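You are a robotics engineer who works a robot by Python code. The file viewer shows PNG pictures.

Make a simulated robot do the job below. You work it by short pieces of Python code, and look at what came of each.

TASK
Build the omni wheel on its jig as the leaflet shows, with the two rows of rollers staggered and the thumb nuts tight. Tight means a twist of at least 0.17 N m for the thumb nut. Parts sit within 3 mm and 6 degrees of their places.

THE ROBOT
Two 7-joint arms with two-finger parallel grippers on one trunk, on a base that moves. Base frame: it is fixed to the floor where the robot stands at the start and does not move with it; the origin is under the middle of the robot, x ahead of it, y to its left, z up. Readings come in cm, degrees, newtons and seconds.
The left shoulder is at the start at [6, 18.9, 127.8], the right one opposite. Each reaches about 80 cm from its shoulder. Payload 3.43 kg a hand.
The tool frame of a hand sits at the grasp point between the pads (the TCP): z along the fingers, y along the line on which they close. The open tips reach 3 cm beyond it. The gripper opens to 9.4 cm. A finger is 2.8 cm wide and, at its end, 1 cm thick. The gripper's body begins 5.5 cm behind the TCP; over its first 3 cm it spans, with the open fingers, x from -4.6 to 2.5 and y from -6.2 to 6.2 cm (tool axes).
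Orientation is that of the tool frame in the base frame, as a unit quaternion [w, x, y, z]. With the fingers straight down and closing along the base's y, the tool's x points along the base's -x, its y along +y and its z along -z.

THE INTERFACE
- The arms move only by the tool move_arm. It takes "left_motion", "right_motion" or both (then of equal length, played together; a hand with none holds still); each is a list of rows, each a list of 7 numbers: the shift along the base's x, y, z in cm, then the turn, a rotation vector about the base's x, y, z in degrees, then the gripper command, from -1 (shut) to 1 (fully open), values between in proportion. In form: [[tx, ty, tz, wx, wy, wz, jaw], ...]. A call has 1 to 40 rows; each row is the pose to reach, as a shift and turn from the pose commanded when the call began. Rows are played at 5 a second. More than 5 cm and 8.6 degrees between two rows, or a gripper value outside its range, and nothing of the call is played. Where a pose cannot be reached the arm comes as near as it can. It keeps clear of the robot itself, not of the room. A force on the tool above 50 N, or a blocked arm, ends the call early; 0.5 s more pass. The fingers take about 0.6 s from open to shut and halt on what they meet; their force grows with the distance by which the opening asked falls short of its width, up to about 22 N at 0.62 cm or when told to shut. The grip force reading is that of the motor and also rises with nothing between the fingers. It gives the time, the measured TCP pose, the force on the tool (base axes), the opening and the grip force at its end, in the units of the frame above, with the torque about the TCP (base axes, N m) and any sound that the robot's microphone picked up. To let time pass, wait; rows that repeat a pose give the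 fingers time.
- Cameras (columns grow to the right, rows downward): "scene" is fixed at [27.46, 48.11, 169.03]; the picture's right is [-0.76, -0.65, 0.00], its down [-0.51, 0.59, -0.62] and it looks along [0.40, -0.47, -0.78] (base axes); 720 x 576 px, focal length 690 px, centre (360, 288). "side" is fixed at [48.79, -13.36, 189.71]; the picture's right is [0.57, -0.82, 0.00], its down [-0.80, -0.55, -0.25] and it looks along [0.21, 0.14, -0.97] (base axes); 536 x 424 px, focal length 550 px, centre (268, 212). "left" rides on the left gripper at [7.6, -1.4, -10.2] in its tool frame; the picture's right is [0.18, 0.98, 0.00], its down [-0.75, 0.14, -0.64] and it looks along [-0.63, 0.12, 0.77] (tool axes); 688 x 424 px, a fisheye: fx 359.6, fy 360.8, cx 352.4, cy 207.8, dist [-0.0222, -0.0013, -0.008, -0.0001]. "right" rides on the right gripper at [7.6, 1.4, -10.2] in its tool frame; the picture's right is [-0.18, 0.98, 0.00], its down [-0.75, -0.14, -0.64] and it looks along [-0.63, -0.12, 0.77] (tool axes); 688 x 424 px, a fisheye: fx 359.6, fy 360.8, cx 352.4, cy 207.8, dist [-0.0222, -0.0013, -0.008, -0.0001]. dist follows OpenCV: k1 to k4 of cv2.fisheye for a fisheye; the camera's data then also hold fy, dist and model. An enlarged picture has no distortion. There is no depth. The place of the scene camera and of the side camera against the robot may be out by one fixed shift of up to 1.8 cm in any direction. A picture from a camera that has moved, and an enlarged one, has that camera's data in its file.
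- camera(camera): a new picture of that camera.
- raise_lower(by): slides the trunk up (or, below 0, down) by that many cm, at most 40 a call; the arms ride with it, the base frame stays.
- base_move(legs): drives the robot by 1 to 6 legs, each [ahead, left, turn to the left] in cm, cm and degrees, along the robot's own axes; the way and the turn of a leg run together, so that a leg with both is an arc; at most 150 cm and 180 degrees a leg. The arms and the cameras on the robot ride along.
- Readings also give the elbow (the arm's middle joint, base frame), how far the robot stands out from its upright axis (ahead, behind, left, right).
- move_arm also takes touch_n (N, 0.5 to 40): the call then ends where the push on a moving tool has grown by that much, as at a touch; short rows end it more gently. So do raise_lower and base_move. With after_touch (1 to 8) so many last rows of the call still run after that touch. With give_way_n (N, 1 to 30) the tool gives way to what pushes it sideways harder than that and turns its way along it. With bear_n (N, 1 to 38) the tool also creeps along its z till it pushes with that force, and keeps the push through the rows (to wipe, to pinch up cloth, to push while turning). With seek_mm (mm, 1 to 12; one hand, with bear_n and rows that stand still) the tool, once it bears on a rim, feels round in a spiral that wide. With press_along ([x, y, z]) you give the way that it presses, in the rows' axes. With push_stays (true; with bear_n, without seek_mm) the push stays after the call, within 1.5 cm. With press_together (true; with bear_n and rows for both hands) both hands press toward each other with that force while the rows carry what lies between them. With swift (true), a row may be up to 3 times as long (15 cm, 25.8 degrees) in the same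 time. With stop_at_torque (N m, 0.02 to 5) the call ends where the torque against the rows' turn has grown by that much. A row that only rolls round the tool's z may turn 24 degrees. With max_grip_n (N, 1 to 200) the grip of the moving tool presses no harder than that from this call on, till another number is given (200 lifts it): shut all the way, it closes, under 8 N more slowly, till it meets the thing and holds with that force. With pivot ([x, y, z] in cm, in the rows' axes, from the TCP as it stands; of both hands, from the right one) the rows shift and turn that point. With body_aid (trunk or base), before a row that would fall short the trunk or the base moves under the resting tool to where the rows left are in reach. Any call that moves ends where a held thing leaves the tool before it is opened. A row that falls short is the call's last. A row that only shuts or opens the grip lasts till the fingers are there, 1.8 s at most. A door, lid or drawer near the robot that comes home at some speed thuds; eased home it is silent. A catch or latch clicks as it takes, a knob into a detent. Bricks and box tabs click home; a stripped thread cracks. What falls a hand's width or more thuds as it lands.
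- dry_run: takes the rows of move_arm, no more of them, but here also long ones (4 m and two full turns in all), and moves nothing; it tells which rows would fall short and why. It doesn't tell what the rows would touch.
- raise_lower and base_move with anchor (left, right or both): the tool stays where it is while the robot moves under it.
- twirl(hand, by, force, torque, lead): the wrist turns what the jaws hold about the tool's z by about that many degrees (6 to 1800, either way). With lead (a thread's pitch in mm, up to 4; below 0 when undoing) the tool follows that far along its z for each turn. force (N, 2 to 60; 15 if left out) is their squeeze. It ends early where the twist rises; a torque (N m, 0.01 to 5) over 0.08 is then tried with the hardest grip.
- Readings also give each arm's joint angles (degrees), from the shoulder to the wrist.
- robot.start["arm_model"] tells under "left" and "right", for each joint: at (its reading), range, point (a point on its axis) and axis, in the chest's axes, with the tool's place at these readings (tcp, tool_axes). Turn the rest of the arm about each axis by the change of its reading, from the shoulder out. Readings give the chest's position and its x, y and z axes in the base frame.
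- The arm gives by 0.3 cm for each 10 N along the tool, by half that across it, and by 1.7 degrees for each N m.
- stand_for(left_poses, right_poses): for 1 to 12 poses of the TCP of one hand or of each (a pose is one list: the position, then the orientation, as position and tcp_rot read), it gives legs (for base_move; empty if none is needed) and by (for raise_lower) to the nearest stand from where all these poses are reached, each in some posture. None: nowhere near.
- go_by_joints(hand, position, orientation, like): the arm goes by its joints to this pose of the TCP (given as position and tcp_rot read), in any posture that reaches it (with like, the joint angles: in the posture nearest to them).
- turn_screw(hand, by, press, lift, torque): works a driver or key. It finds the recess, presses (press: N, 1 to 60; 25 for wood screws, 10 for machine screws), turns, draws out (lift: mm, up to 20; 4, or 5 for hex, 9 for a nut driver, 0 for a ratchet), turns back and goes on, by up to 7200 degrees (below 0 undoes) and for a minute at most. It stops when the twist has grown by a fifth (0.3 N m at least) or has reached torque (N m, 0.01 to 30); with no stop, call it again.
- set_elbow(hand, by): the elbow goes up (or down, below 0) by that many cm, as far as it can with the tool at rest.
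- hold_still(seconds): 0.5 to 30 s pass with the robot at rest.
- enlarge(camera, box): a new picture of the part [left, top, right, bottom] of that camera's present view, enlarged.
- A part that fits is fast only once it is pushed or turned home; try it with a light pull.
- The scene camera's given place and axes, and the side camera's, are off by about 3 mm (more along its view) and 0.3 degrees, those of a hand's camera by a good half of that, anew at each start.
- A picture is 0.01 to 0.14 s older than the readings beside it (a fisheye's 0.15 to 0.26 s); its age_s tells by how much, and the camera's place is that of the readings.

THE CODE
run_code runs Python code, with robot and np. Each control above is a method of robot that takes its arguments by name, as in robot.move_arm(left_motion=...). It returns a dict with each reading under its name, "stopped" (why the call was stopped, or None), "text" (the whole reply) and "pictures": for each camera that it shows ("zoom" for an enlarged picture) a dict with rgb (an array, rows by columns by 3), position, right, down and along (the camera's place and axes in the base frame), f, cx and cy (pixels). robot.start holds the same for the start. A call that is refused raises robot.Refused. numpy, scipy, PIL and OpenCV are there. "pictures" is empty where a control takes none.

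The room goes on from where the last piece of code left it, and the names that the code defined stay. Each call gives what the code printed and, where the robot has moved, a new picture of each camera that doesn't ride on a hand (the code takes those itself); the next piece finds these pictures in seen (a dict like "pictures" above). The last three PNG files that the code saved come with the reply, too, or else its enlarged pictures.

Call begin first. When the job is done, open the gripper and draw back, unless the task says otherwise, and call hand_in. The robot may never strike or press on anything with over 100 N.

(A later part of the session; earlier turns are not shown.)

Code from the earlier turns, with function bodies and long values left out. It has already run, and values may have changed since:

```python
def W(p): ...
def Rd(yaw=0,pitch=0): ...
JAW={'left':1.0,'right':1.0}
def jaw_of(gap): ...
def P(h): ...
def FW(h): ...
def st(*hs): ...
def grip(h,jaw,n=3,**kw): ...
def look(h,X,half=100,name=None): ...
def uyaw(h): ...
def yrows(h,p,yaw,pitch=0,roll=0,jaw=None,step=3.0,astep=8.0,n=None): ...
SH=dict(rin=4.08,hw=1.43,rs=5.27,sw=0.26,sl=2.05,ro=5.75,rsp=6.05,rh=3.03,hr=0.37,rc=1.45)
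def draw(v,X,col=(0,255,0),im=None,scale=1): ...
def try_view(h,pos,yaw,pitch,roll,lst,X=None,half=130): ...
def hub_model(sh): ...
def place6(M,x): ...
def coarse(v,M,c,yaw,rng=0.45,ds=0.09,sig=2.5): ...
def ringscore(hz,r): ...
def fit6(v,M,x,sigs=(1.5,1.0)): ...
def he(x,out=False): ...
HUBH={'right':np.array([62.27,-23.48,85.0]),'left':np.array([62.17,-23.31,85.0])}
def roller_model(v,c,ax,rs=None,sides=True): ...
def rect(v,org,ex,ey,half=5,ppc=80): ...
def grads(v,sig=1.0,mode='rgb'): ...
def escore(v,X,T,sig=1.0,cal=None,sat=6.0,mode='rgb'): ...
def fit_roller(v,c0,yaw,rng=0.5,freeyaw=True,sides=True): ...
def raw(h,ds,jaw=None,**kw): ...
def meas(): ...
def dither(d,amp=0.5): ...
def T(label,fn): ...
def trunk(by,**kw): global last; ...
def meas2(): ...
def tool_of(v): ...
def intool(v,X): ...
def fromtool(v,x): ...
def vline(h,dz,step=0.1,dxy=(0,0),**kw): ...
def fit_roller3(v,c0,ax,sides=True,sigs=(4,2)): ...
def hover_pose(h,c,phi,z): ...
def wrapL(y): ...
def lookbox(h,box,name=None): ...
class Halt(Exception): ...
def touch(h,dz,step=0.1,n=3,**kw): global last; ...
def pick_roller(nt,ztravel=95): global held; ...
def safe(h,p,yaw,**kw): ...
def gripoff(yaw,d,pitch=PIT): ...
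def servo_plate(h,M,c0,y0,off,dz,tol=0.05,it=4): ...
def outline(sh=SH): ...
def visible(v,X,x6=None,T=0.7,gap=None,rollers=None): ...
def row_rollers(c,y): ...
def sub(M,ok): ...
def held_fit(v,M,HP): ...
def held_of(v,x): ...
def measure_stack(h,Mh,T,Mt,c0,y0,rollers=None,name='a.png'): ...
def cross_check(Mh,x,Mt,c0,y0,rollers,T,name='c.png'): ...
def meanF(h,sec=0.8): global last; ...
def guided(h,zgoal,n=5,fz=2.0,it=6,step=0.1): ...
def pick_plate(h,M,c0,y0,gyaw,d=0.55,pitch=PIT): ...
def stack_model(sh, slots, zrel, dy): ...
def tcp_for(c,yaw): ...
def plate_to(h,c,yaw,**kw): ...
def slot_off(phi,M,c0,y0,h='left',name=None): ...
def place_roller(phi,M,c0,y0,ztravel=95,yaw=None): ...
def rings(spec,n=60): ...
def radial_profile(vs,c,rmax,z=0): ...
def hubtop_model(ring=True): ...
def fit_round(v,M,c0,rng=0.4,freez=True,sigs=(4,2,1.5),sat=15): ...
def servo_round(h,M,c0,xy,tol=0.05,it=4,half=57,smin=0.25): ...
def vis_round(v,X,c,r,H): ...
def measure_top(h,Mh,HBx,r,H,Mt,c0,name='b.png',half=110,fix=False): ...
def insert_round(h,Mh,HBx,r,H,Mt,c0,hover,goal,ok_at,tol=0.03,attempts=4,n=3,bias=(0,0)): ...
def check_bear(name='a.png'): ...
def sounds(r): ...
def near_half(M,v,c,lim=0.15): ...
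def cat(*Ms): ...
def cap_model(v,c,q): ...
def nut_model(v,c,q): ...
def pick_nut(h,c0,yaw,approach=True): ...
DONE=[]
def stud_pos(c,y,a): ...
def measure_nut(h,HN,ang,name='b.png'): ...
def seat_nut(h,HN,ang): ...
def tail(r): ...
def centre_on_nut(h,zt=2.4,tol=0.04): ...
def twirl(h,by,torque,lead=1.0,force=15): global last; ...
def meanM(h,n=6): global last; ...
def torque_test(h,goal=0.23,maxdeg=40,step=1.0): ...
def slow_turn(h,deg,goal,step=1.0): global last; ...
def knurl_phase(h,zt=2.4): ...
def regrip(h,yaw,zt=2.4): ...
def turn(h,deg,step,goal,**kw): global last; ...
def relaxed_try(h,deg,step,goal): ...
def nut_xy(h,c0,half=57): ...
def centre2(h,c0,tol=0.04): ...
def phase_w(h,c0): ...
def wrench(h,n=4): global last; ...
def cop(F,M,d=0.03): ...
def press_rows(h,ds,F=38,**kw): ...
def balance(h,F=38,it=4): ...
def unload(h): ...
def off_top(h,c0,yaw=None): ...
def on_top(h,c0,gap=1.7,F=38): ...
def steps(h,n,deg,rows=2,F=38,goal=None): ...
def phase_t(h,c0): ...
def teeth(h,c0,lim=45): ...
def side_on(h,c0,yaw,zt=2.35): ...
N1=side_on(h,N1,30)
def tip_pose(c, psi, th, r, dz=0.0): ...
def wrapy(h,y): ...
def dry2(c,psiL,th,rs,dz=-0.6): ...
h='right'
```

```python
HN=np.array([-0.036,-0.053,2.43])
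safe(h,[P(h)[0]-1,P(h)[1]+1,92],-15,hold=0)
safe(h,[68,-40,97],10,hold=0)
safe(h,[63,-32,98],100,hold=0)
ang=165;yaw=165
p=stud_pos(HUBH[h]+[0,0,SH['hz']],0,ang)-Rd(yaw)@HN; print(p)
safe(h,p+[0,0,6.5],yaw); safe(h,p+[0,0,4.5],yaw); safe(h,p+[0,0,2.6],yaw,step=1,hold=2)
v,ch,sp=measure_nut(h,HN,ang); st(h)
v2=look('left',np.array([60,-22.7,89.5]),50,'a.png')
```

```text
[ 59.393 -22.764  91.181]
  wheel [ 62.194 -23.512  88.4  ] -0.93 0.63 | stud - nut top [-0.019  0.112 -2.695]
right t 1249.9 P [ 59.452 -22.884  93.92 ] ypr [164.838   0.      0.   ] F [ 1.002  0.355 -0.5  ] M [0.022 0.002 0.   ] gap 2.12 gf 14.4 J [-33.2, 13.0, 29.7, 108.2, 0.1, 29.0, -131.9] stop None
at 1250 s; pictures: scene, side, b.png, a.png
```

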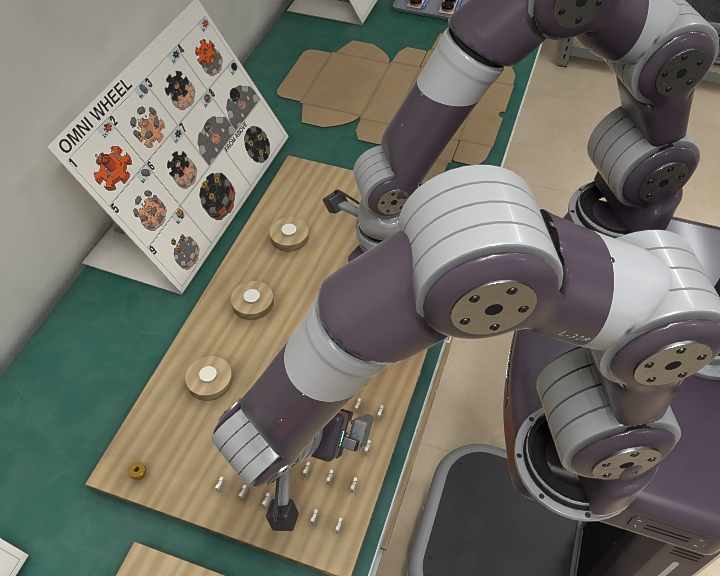

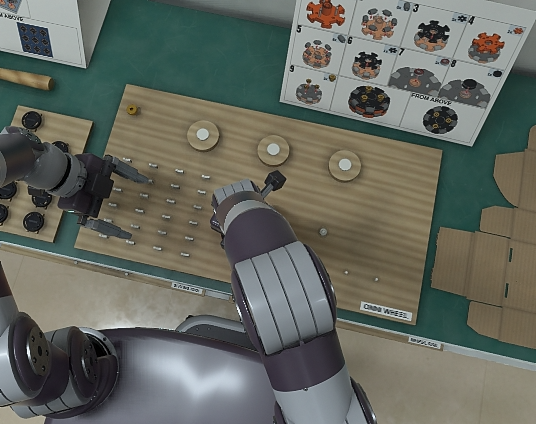

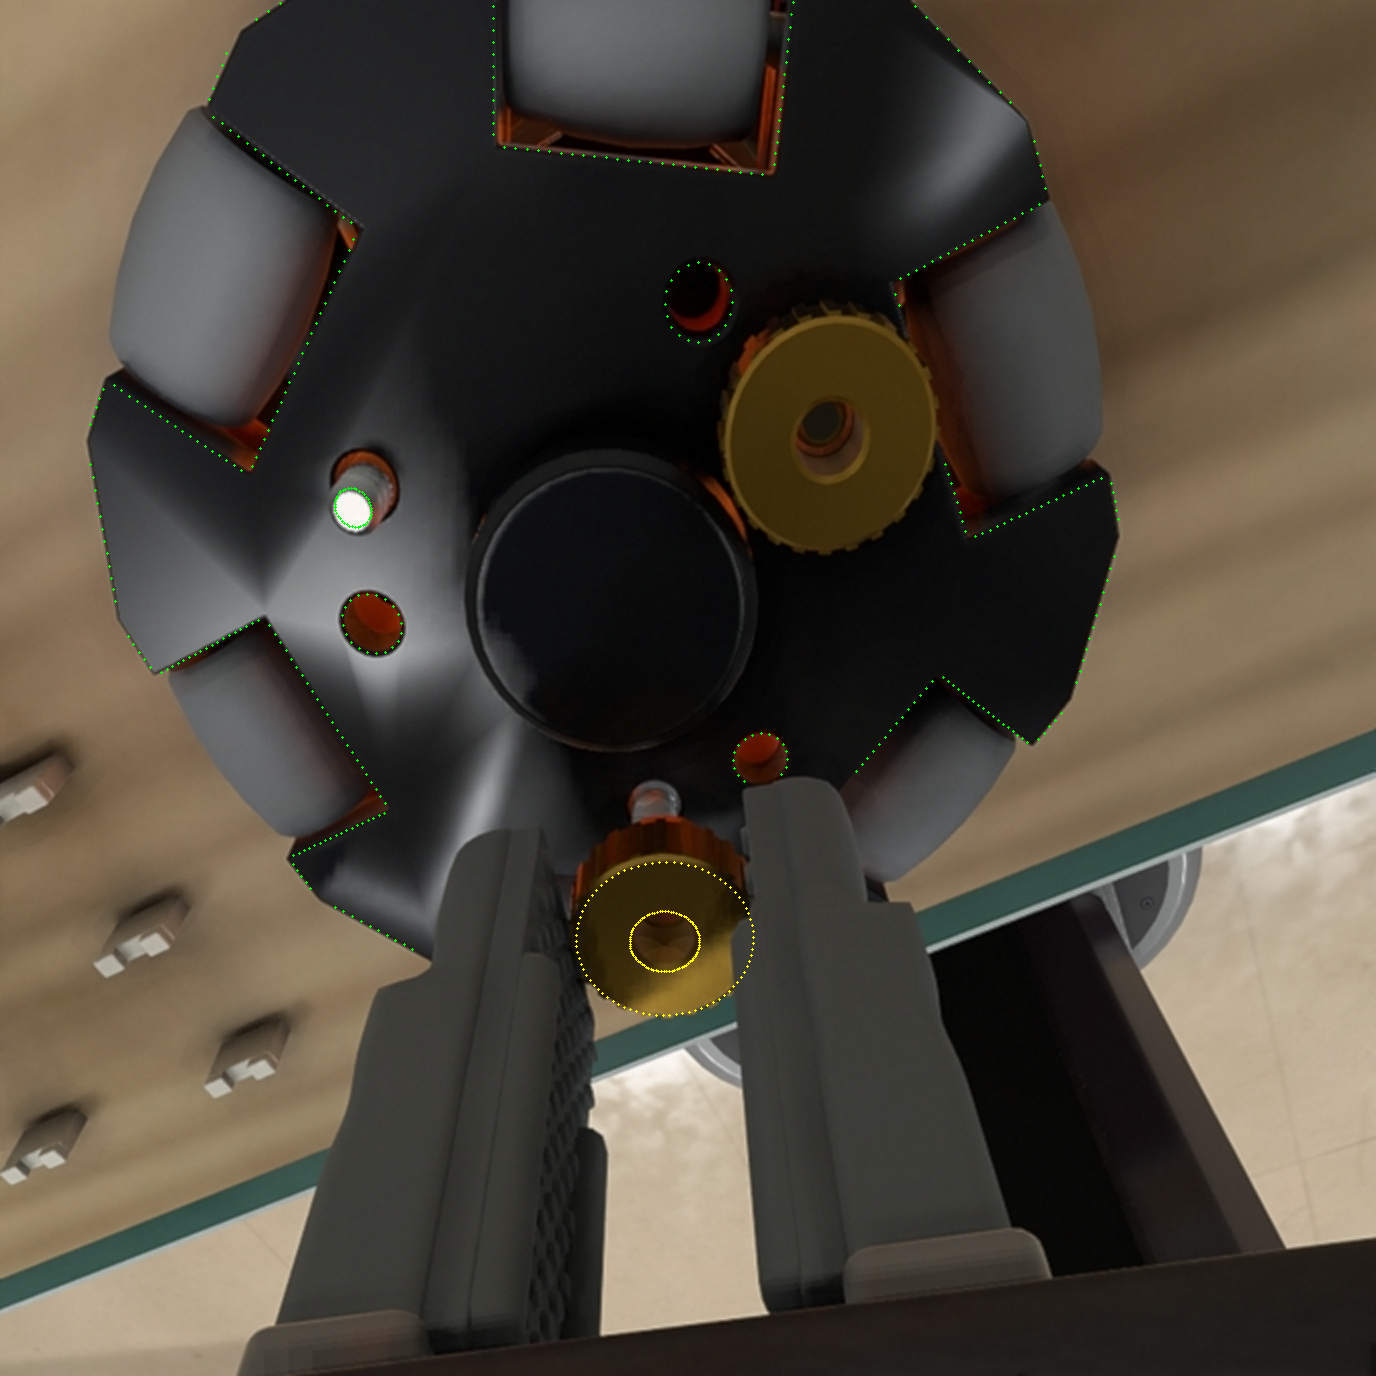

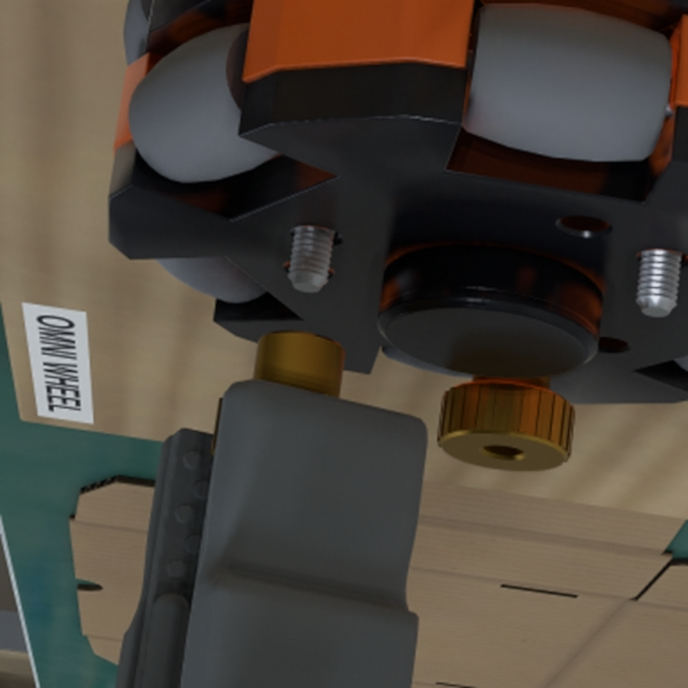

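```python
d=seat_nut(h,HN,ang); print('nut top above stud top',d)
v2=look('left',np.array([60,-22.7,89.0]),50,'a.png')
```

```text
wheel [ 62.195 -23.513  88.401] -0.93 0.63 | stud - nut top [-0.019  0.112 -2.694]
  wheel [ 62.334 -23.481  88.163] -0.86 0.61 | stud - nut top [ 0.031  0.003 -2.197]
hit True [] F [-0.213 -1.508 -0.55 ]
right t 1255.9 P [ 59.32  -22.648  92.62 ] ypr [164.723  -0.006   0.114] F [-0.536 -1.617 -0.8  ] M [-0.069  0.017  0.   ] gap 2.12 gf 15.1 J [-33.6, 14.8, 30.7, 107.5, 0.0, 26.9, -131.4] stop None
  wheel [ 62.202 -23.551  88.143] -0.62 0.62 | stud - nut top [ 0.048 -0.058 -1.347]
nut top above stud top 1.3471920770900283
at 1256 s; pictures: scene, side, b.png, a.png
```

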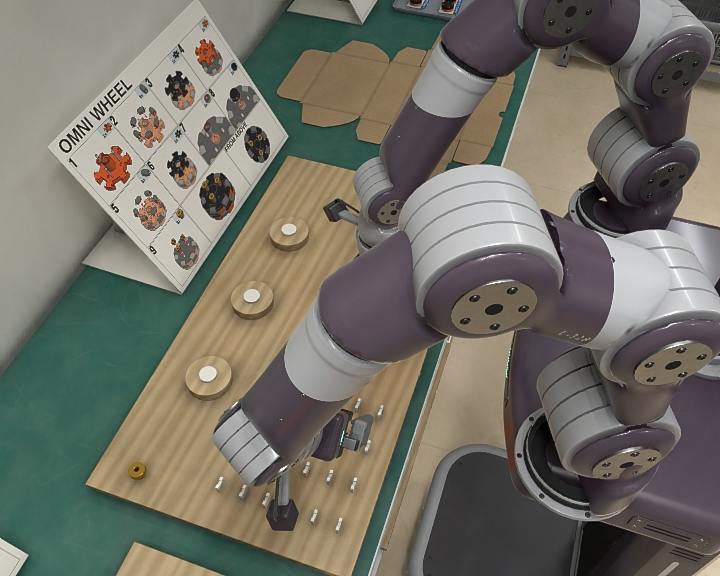

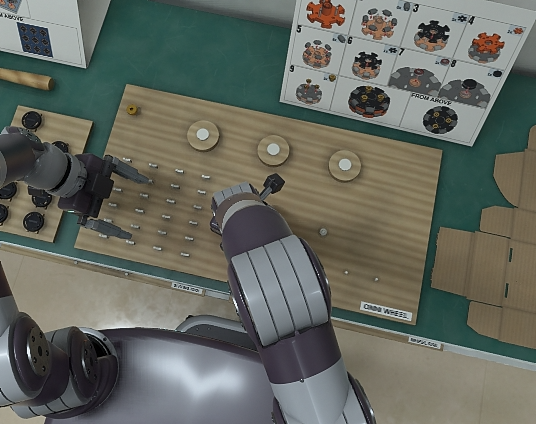

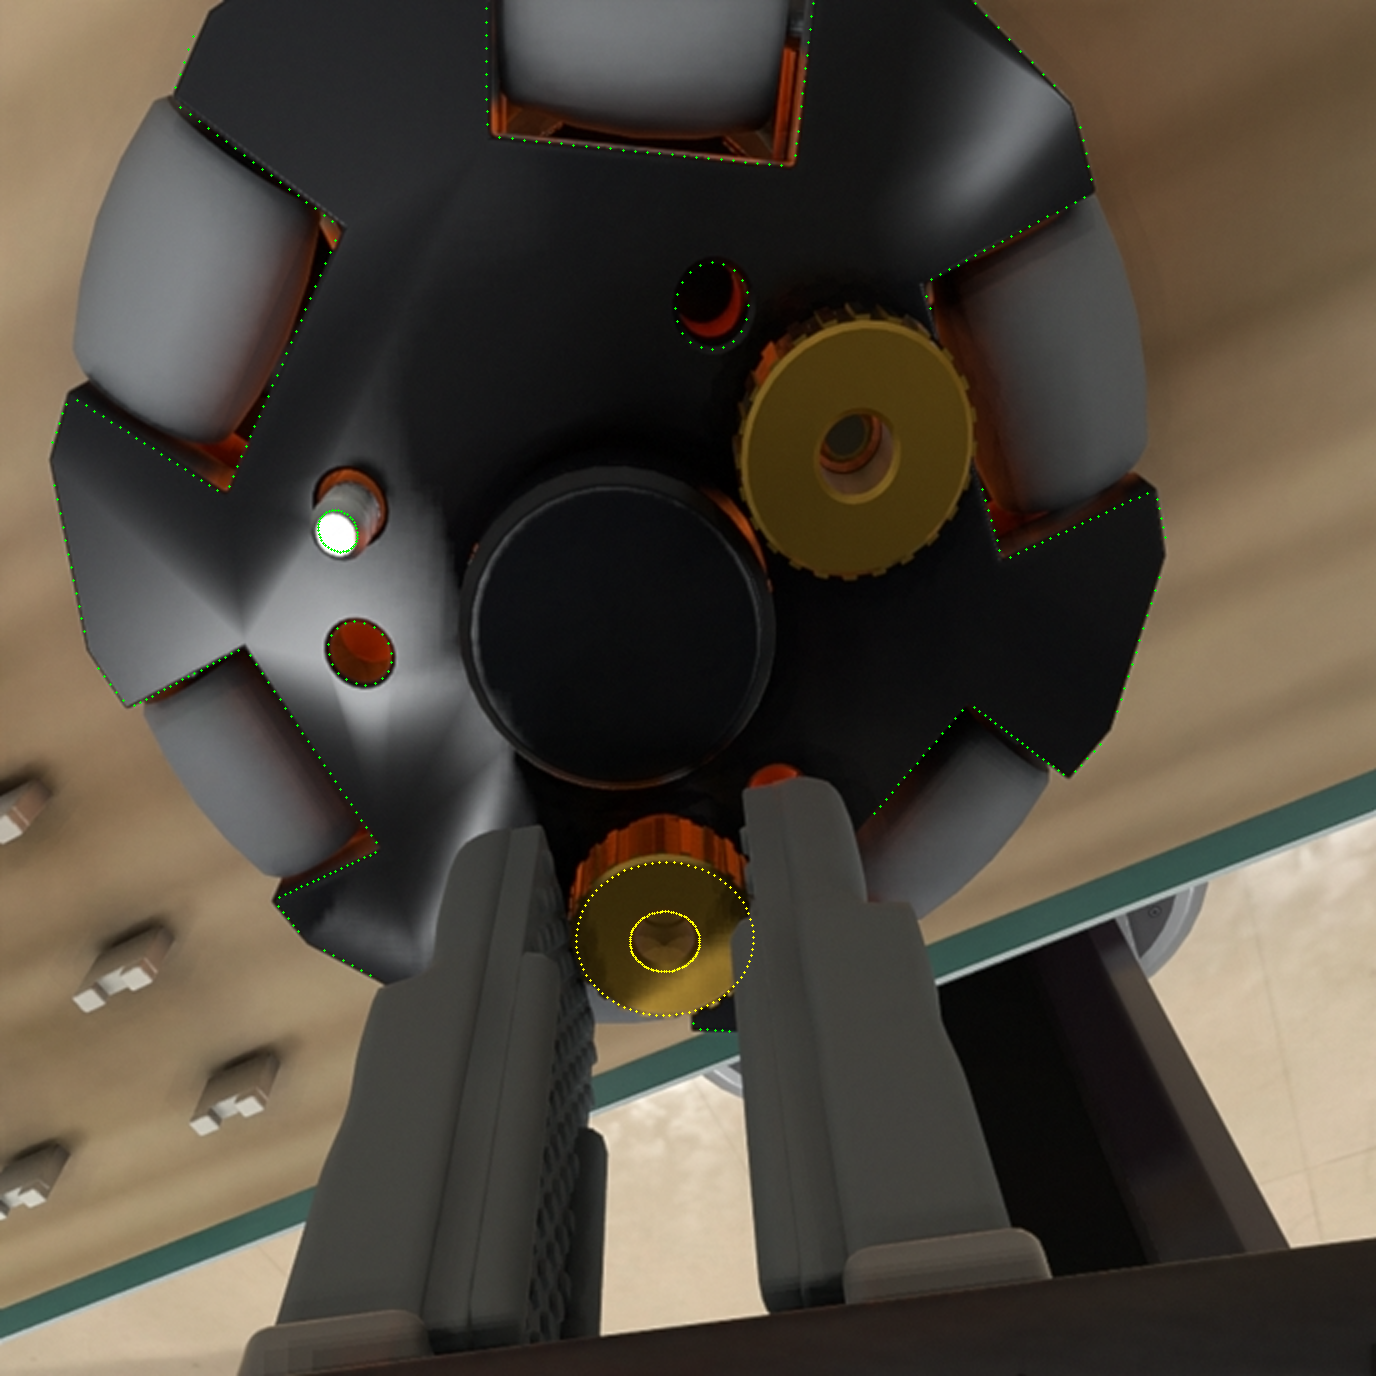

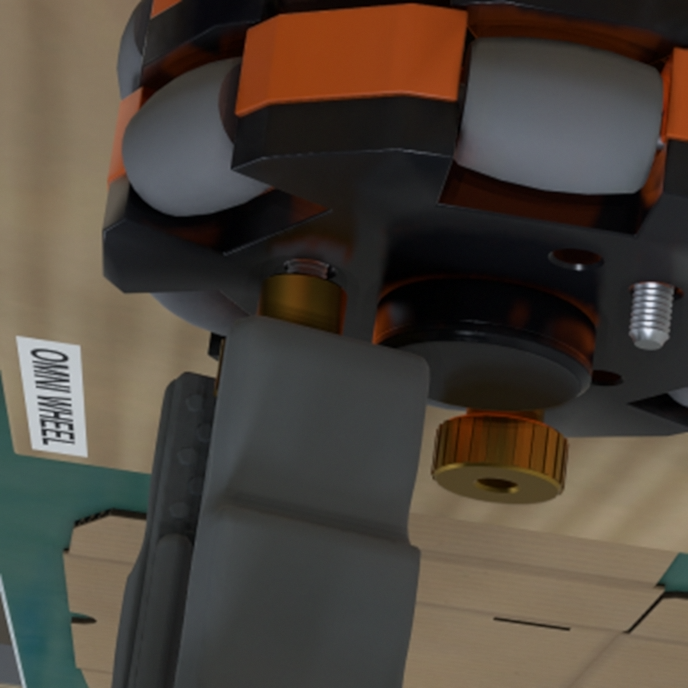

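```python
grip(h,-1,n=1,max_grip_n=200)
last=robot.twirl(hand=h,by=800,torque=0.08,lead=1.0,force=15); JAW[h]=jaw_of(last[h+'_finger_gap'])
print(last['text'][:600]); st(h)
v=look(h,P(h)-[0,0,2.5],57,'b.png')
v2=look('left',np.array([60,-22.7,89.0]),50,'a.png')
```

```text
time: 1293.3
left_position: [56.14, 21.38, 96.97]
left_tcp_rot: [0.248, 0.536, 0.789, -0.171]
left_contact_force: [-0.4, 0.0, -0.2]
left_mean force: [-0.05, 0.06, -0.17]
left_moment: [0.0, 0.0, 0.0]
left_finger_gap: 9.39
left_grasp_force: 0.2
left_joint angles: [26.4, 5.0, 42.0, 103.8, 39.4, 54.0, -147.0]
left_elbow: [41.07, 20.15, 135.68]
right_position: [63.51, 0.96, 92.35]
right_tcp_rot: [0.002, 0.6, 0.8, 0.0]
right_contact_force: [0.4, -0.4, 0.3]
right_mean force: [0.04, -0.27, -0.08]
right_moment: [0.0, 0.01, 0.0]
right_finger_gap: 3.39
right_grasp_force: 0.0
right_joint angles: [-33.6, 1
right t 1293.3 P [ 59.364 -22.591  92.35 ] ypr [-95.44   -0.183   0.138] F [ 0.224 -0.52   0.3  ] M [0.004 0.009 0.   ] gap 3.39 gf 0.0 J [-33.6, 14.2, 32.4, 106.3, -0.1, 27.1, 128.9] stop None
at 1293 s; pictures: scene, side, b.png, a.png
```

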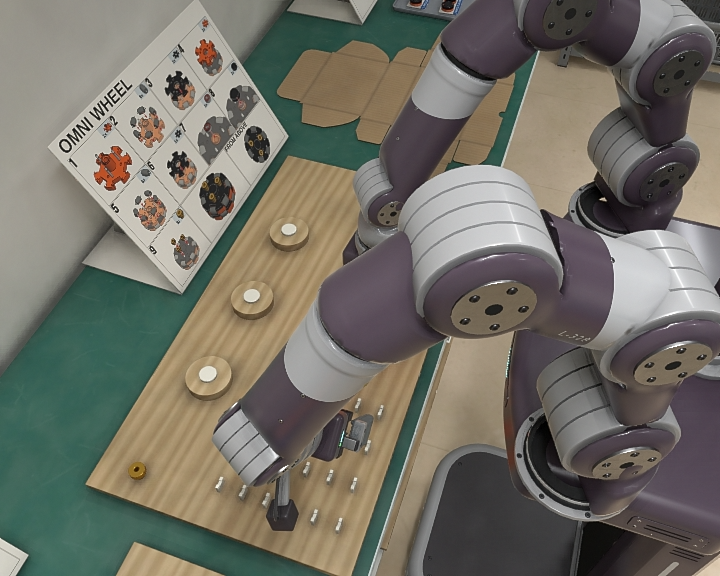

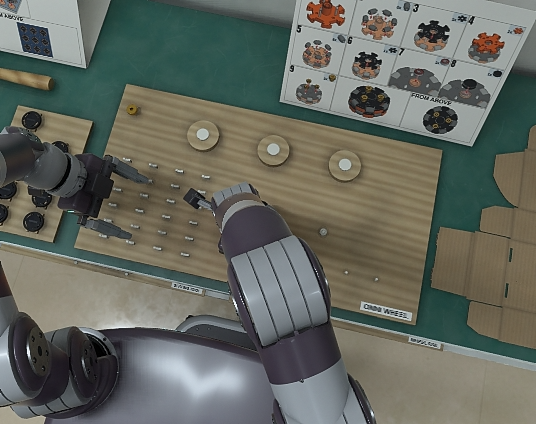

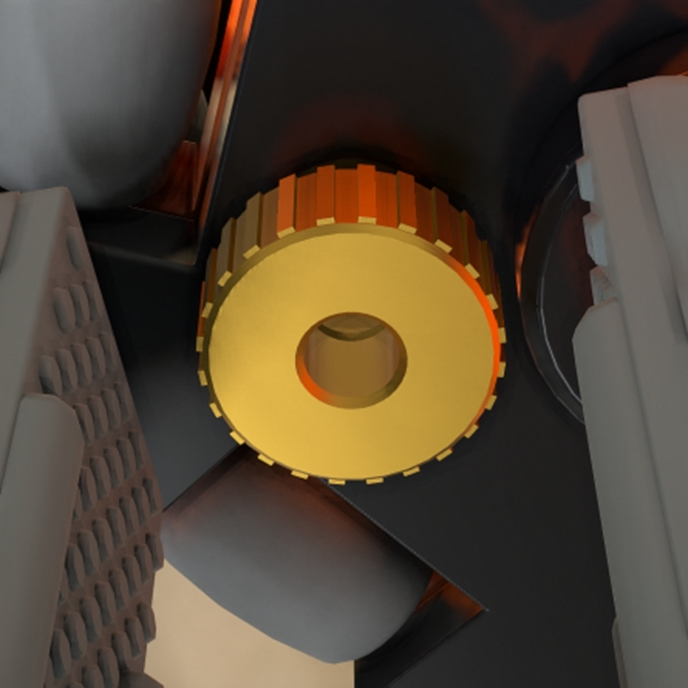

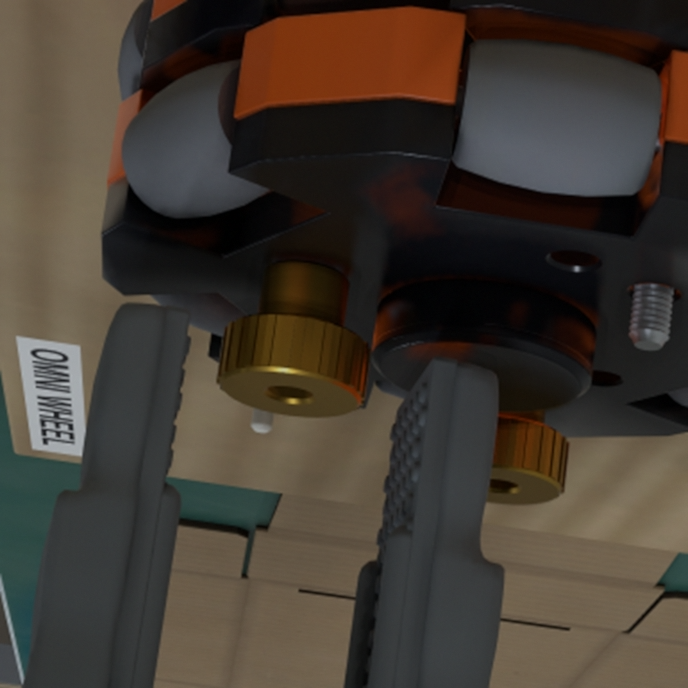

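```python
print(tail(last)) 
def back_to(h,yaw):
    grip(h,jaw_of(3.2),n=3)
    while abs(yaw-uyaw(h))>1.5:
        d=np.clip(yaw-uyaw(h),-160,160);n=int(np.ceil(abs(d)/16))
        raw(h,[[0,0,0,0,0,d*k/n] for k in range(1,n+1)]+[[0,0,0,0,0,d]])
        if last['stopped']: raise Halt('stopped')
def stroke(h,deg,goal,step=8):
    global last
    n=int(round(deg/step));y0=uyaw(h)
    rows=[[0,0,-0.1*step*k/360,0,0,-step*k,-1.0] for k in range(1,n+1)]
    last=robot.move_arm(**{h+'_motion':rows},stop_at_torque=goal);s=last['stopped']
    print('  turned %.1f'%(uyaw(h)-y0),'M',W(last[h+'_moment']),'F',FW(h),'gap',last[h+'_finger_gap'],'z',P(h)[2],sounds(last),'| stop:',s)
    return s
N2=np.array([59.37,-22.65,89.9])
for i in range(3):
    back_to(h,150)
    v,c=centre2(h,N2,0.05); N2[:2]=c[:2]
    grip(h,-1,n=4,max_grip_n=200)
    s=stroke(h,128,0.05)
    if not s: s=stroke(h,128,0.05)
    N2[2]=max(89.75,N2[2]-0.07)
    if s: break
st(h)
```

```text
fingers rolled: 800.0 | strokes: 5
  nut [ 59.366 -22.552  89.9  ] in tool [-0.012  0.052  2.574] 0.57
  nut [ 59.359 -22.633  89.9  ] in tool [ 0.076 -0.009  2.513] 0.6
  nut [ 59.482 -22.74   89.9  ] in tool [ 0.062 -0.038  2.447] 0.57
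  nut [ 59.424 -22.706  89.9  ] in tool [-0.049 -0.065  2.467] 0.61
  turned -128.1 M [-0.013  0.102  0.04 ] F [-3.605  1.219  2.2  ] gap 2.08 z 92.39 [] | stop: None
  turned -128.0 M [ 0.035 -0.046  0.05 ] F [-1.061  1.391  1.7  ] gap 2.08 z 92.38 [] | stop: None
  nut [ 59.256 -22.695  89.83 ] in tool [-0.017 -0.022  2.523] 0.61
  turned -128.2 M [ 0.019 -0.007  0.02 ] F [-0.929  0.37  -0.8  ] gap 2.11 z 92.25 [] | stop: None
  turned -127.9 M [0.056 0.032 0.04 ] F [-1.767  1.78   0.9  ] gap 2.1 z 92.29 [] | stop: None
  nut [ 59.225 -22.71   89.76 ] in tool [-0.067 -0.02   2.55 ] 0.61
  nut [ 59.408 -22.594  89.76 ] in tool [-0.035 -0.11   2.501] 0.61
  nut [ 59.408 -22.652  89.76 ] in tool [ 0.01  -0.02   2.522] 0.6
  turned -23.0 M [-0.013 -0.059 -0.02 ] F [ 0.003 -1.616 -0.2  ] gap 2.07 z 92.13 [] | stop: stopped in row 4 (right hand): the torque grew by the amount asked; the commanded pose is now the measured one
right t 1332.9 P [ 59.394 -22.516  92.13 ] ypr [126.724  -0.079   0.141] F [ 0.003 -1.616 -0.2  ] M [-0.013 -0.059 -0.02 ] gap 2.07 gf 22.2 J [-33.7, 13.9, 33.2, 105.8, 0.0, 27.1, -93.2] stop stopped in row 4 (right hand): the torque grew by the amount asked; the commanded pose is now the measured one
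at 1333 s; pictures: scene, side, 1658_zoom.png, 1660_zoom.png, 1662_zoom.png
```

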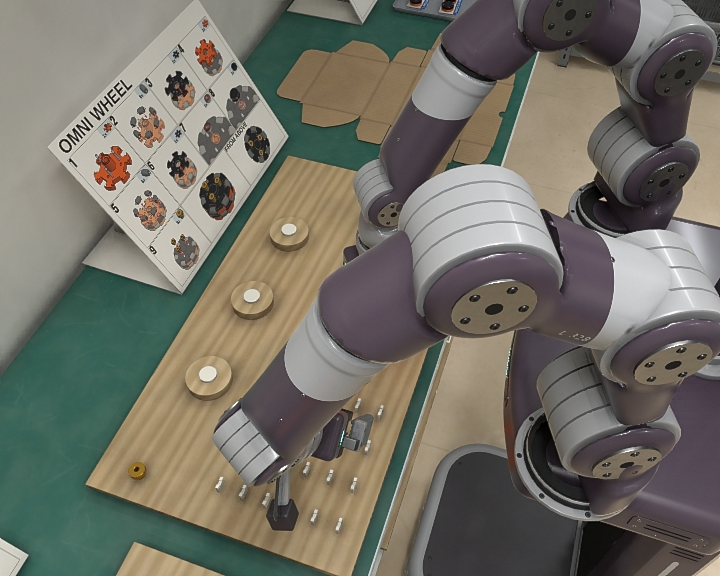

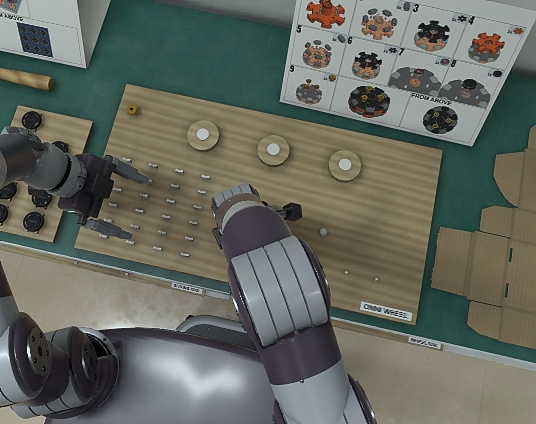

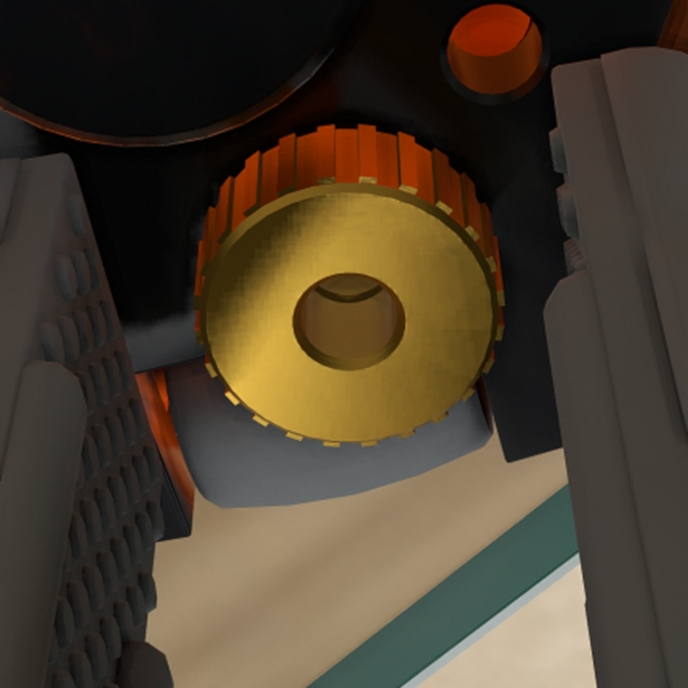

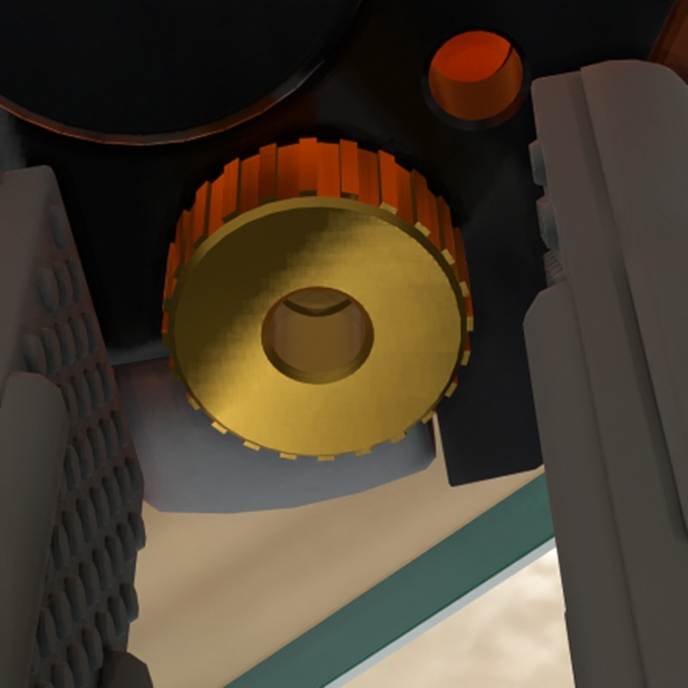

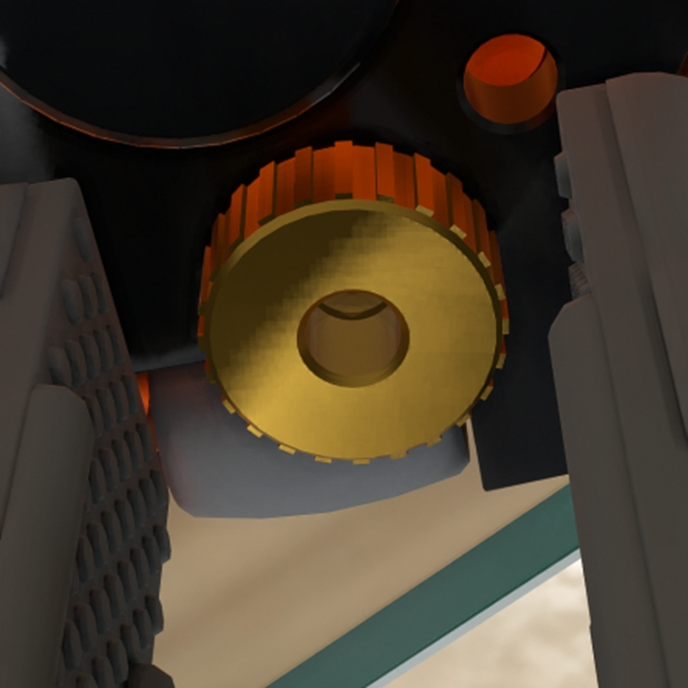

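```python
N2[2]=89.75
log=[]
p0=teeth(h,N2,35)[0];tot=0
for i in range(16):
    raw(h,[[0,0,0,0,0,-3],[0,0,0,0,0,-6]])
    m0=W(last[h+'_moment'])[2]; f,m=wrench(h,2)
    p,q=teeth(h,N2,35); d=(p0-p+4)%15-4; tot+=d;p0=p
    print('yaw %.1f nut %.1f (q %.2f) M %.2f %.3f gap %.2f'%(uyaw(h),tot,q,m0,m[2],last[h+'_finger_gap']),f,sounds(last))
```

```text
yaw 120.9 nut 5.8 (q 1.12) M 0.04 0.025 gap 2.07 [-0.411 -1.397  0.175] []
yaw 114.8 nut 11.7 (q 1.29) M 0.06 0.015 gap 2.07 [-0.458 -1.448  0.1  ] []
yaw 108.9 nut 17.6 (q 1.04) M 0.04 0.000 gap 2.07 [-0.386 -1.159  0.185] []
yaw 102.9 nut 23.5 (q 1.32) M 0.07 -0.005 gap 2.07 [-0.132 -1.508  0.395] []
yaw 96.7 nut 29.6 (q 1.33) M 0.04 0.040 gap 2.07 [-0.29  -1.203 -0.005] []
yaw 90.6 nut 35.6 (q 1.32) M 0.03 0.015 gap 2.07 [-0.284 -1.335  0.29 ] []
yaw 84.8 nut 41.5 (q 1.16) M 0.10 0.020 gap 2.07 [-0.486 -1.518 -0.02 ] []
yaw 79.0 nut 47.2 (q 1.24) M 0.09 0.015 gap 2.07 [-0.4   -0.869 -0.125] []
yaw 73.1 nut 53.3 (q 1.28) M 0.06 0.015 gap 2.07 [-0.662 -1.163 -0.06 ] []
yaw 67.0 nut 59.1 (q 1.01) M 0.09 0.050 gap 2.07 [ 0.033 -1.445 -0.075] []
yaw 60.8 nut 65.2 (q 1.23) M 0.07 0.045 gap 2.07 [ 2.328 -0.749 -0.13 ] []
yaw 54.8 nut 71.1 (q 1.21) M 0.07 0.010 gap 2.07 [-0.157 -0.761  0.115] []
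yaw 48.8 nut 76.9 (q 1.22) M 0.06 0.060 gap 2.07 [ 2.633 -0.902  0.305] []
yaw 42.8 nut 82.7 (q 1.02) M 0.03 0.040 gap 2.07 [ 2.456 -1.387 -0.245] []
yaw 36.9 nut 88.8 (q 1.12) M 0.10 0.035 gap 2.07 [ 2.818 -0.992 -0.205] []
yaw 30.8 nut 94.6 (q 1.03) M 0.10 0.050 gap 2.07 [ 2.411 -1.218 -0.185] []
at 1359 s; pictures: scene, side, 1722_zoom.png, 1726_zoom.png, 1730_zoom.png
```

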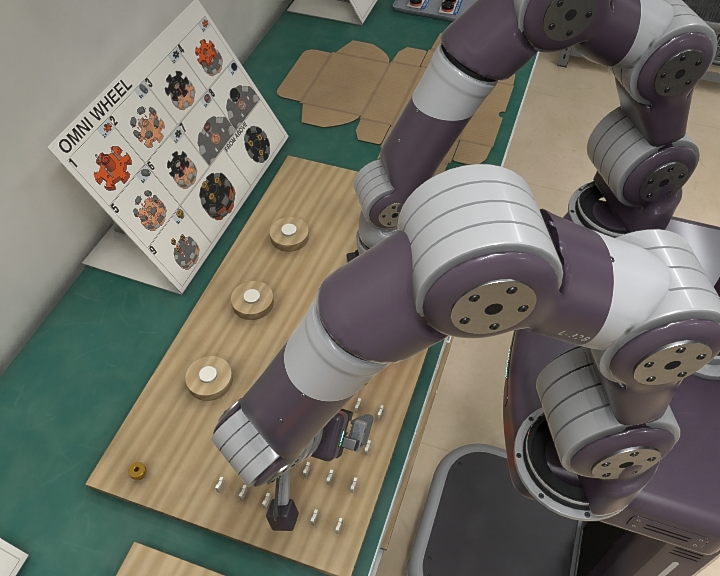

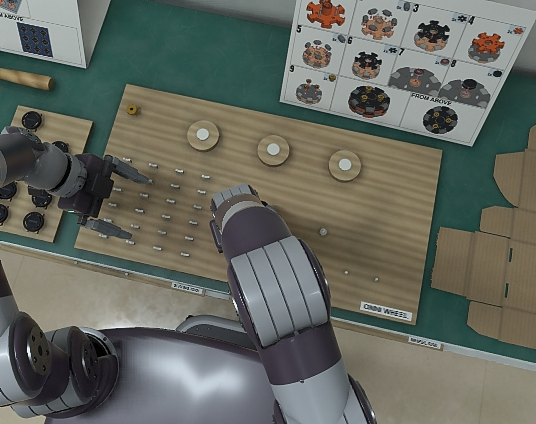

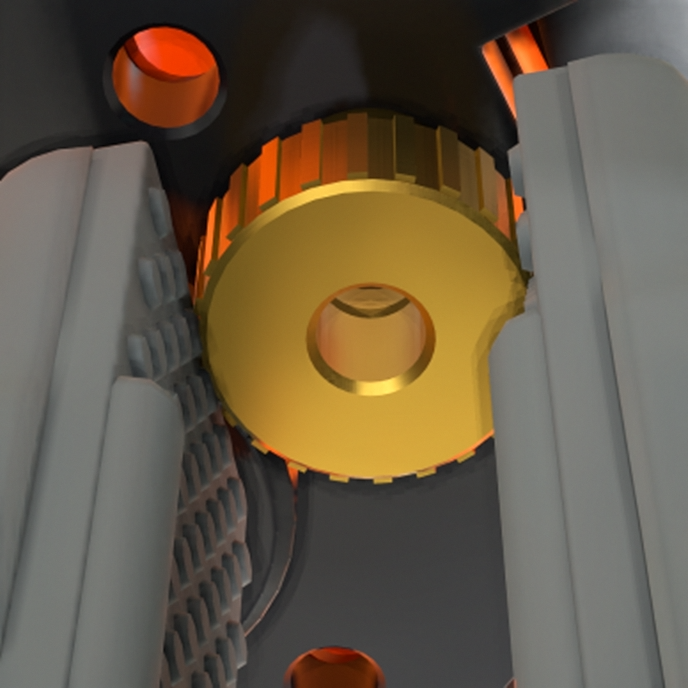

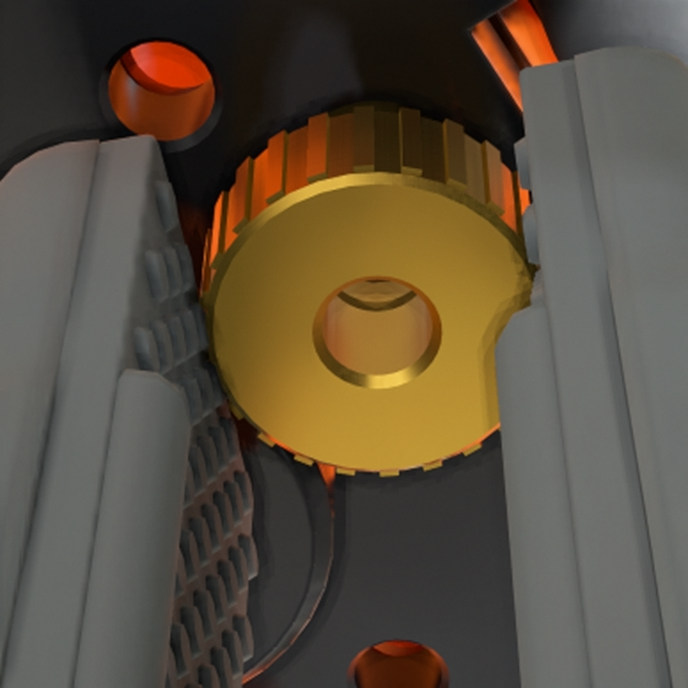

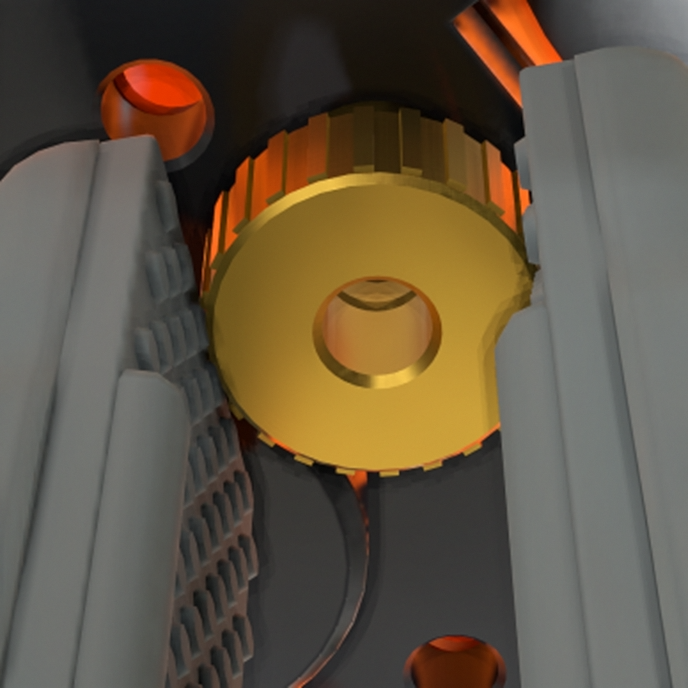

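```python
def track(h,c0,n,deg=6.0):
    global p0,tot
    for i in range(n):
        raw(h,[[0,0,0,0,0,-deg/2],[0,0,0,0,0,-deg]])
        m0=W(last[h+'_moment'])[2]
        p,q=teeth(h,c0,35); d=(p0-p+4)%15-4; tot+=d;p0=p
        log.append((tot,m0,d))
        print('yaw %.1f nut %.1f d %.1f (q %.2f) M %.2f gap %.2f'%(uyaw(h),tot,d,q,m0,last[h+'_finger_gap']),FW(h),sounds(last))
track(h,N2,22)
```

```text
yaw 25.0 nut 101.1 d 6.4 (q 1.02) M 0.10 gap 2.07 [ 2.303 -0.163  0.6  ] []
yaw 18.6 nut 105.6 d 4.5 (q 1.01) M 0.05 gap 2.07 [ 0.892 -0.463  0.1  ] []
yaw 12.9 nut 111.3 d 5.7 (q 1.03) M 0.11 gap 2.08 [ 2.823 -0.478  0.7  ] []
yaw 7.0 nut 115.4 d 4.1 (q 1.12) M 0.14 gap 2.05 [ 0.466 -1.262 -0.4  ] []
yaw 1.0 nut 119.6 d 4.2 (q 1.11) M 0.12 gap 2.04 [ 0.856 -1.094 -1.   ] []
yaw -5.0 nut 122.5 d 2.9 (q 1.11) M 0.09 gap 2.10 [ 0.04  -1.523 -0.1  ] []
yaw -11.4 nut 127.9 d 5.4 (q 1.13) M 0.13 gap 2.10 [-0.164 -1.764 -0.3  ] []
yaw -17.0 nut 133.6 d 5.7 (q 1.14) M 0.13 gap 2.10 [ 0.188 -1.151 -0.3  ] []
yaw -22.8 nut 139.1 d 5.5 (q 1.15) M 0.16 gap 2.09 [-0.443 -1.653  0.1  ] []
yaw -28.9 nut 144.0 d 4.9 (q 1.08) M 0.15 gap 2.09 [-0.018 -0.316 -0.8  ] []
yaw -35.1 nut 149.6 d 5.6 (q 0.91) M 0.16 gap 2.09 [ 0.711 -3.081  2.6  ] []
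yaw -41.2 nut 153.8 d 4.2 (q 1.14) M 0.16 gap 2.10 [-0.315 -0.521 -0.1  ] []
yaw -47.0 nut 159.9 d 6.2 (q 0.69) M 0.17 gap 2.10 [-0.407 -1.022 -0.8  ] []
yaw -53.1 nut 163.5 d 3.6 (q 0.87) M 0.14 gap 2.10 [-0.202 -1.319 -0.2  ] []
yaw -59.0 nut 164.2 d 0.7 (q 0.89) M 0.11 gap 2.13 [-0.24  -0.873 -0.3  ] []
yaw -65.2 nut 163.2 d -1.0 (q 1.12) M 0.03 gap 2.09 [-1.414  1.316  0.6  ] []
yaw -71.2 nut 162.4 d -0.8 (q 1.05) M 0.08 gap 2.05 [-0.948  0.593  0.2  ] []
yaw -76.9 nut 164.9 d 2.5 (q 1.18) M 0.14 gap 2.04 [-1.243 -0.689  0.6  ] []
yaw -83.0 nut 164.8 d -0.1 (q 1.24) M 0.13 gap 2.04 [ 0.096 -1.653  1.9  ] []
yaw -89.1 nut 163.6 d -1.2 (q 1.23) M 0.08 gap 2.05 [-0.11  -0.817 -0.6  ] []
yaw -95.0 nut 165.6 d 2.0 (q 1.10) M 0.21 gap 2.09 [-0.873  0.24  -0.8  ] []
yaw -100.8 nut 167.1 d 1.5 (q 1.30) M 0.19 gap 2.09 [-0.333 -0.836  0.6  ] []
at 1374 s; pictures: scene, side, 1771_zoom.png, 1773_zoom.png, 1775_zoom.png
```

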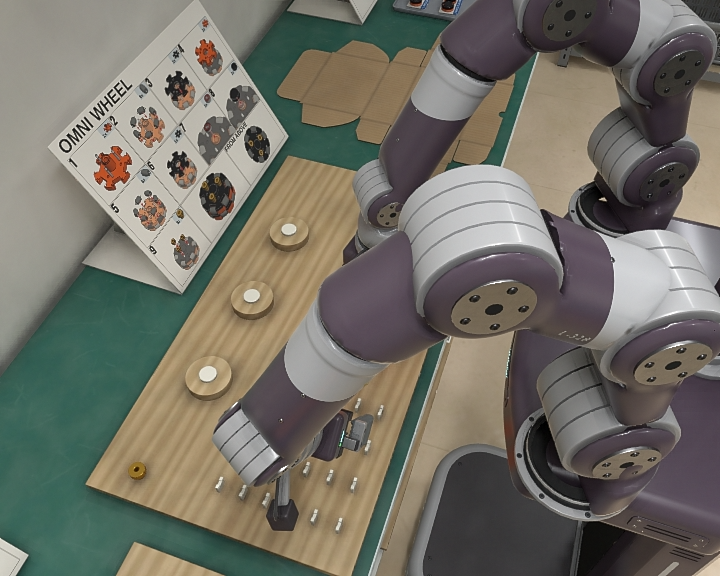

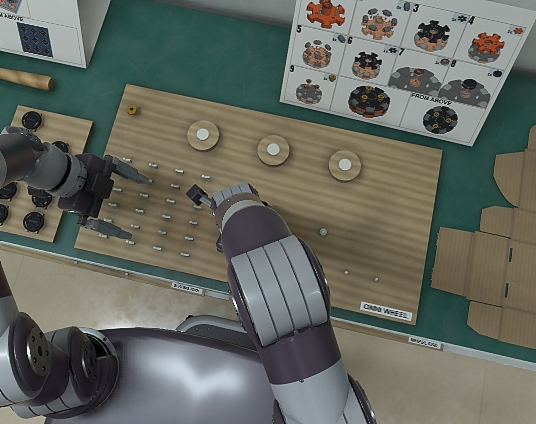

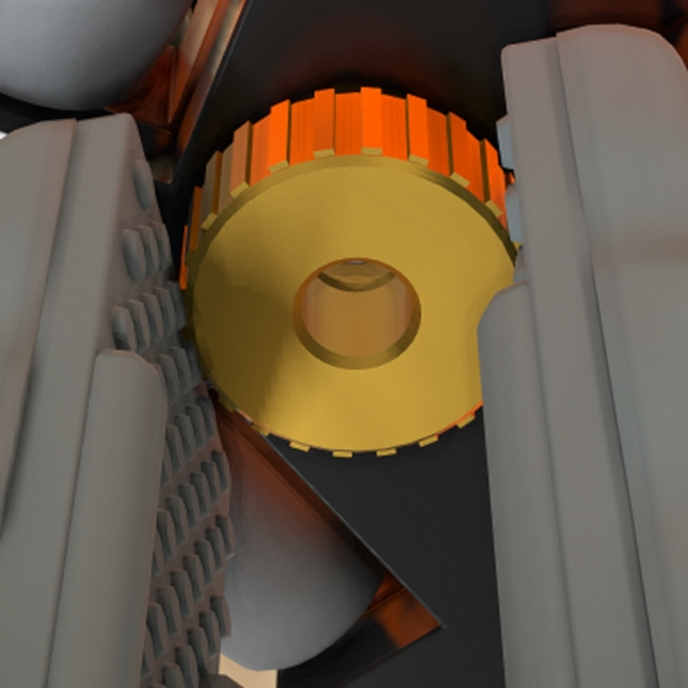

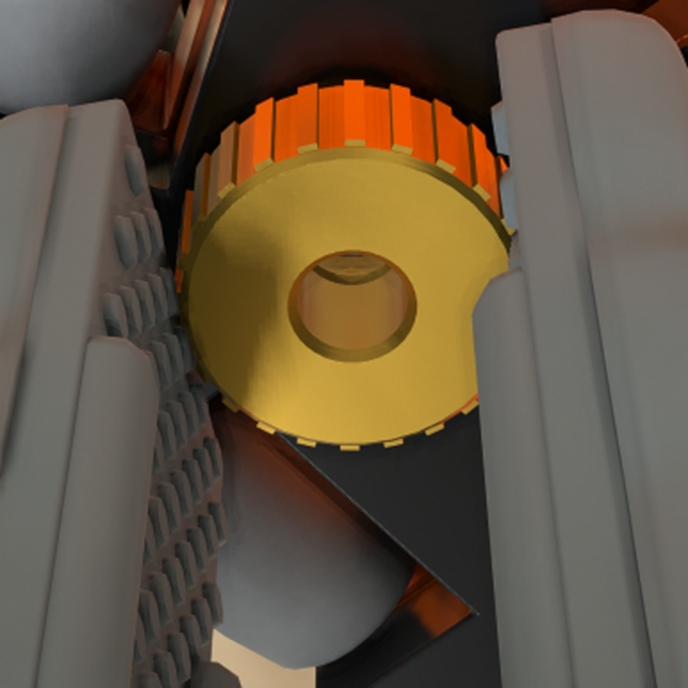

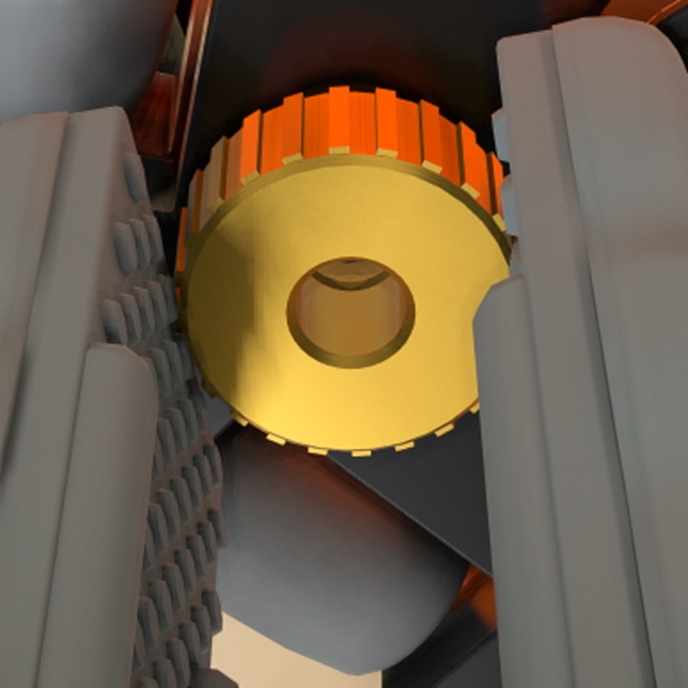

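```python
grip(h,jaw_of(3.2),n=3); print('teeth',teeth(h,N2),p0,tot)
REC={2:(tot,teeth(h,N2)[0])}
DONE.append(165)
raw(h,[[0,0,1],[0,0,3],[0,0,5],[0,0,5.5]])
safe(h,[60,-34,98],0,hold=0); safe(h,[60,-46,98],90,hold=0); safe(h,[60,-46,97],90,pitch=-35,jaw=1.0); st(h)
h='left'
safe(h,[60,-1,98],-90,hold=0); safe(h,[72,3,96],-20,jaw=jaw_of(3.2),hold=0); st(h)
for yw in (0,15,-15):
    print(yw,robot.dry_run(left_motion=yrows(h,[83,7.4,92],yw)+yrows(h,[83,7.4,85.8],yw,n=1))['text'][:200])
```

```text
teeth (np.float64(13.47), np.float64(1.2)) 12.14 167.07999999999998
right t 1383.8 P [ 60.115 -45.911  96.89 ] ypr [ 89.792 -35.23    0.191] F [-0.205  0.297 -0.2  ] M [ 0.02   0.024 -0.01 ] gap 9.36 gf 0.0 J [30.6, 11.9, 34.0, 105.5, 37.3, 54.9, -149.7] stop None
left t 1387.5 P [72.102  2.982 95.9  ] ypr [-19.867   0.113   0.116] F [-0.13  -0.056  0.2  ] M [ 0.002  0.032 -0.01 ] gap 3.88 gf 0.1 J [8.8, 20.2, 29.5, 88.0, -0.2, 42.2, -28.4] stop None
0 every row is in reach
15 every row is in reach
-15 every row is in reach
at 1388 s; pictures: scene, side, 1778_zoom.png, 1779_zoom.png
```

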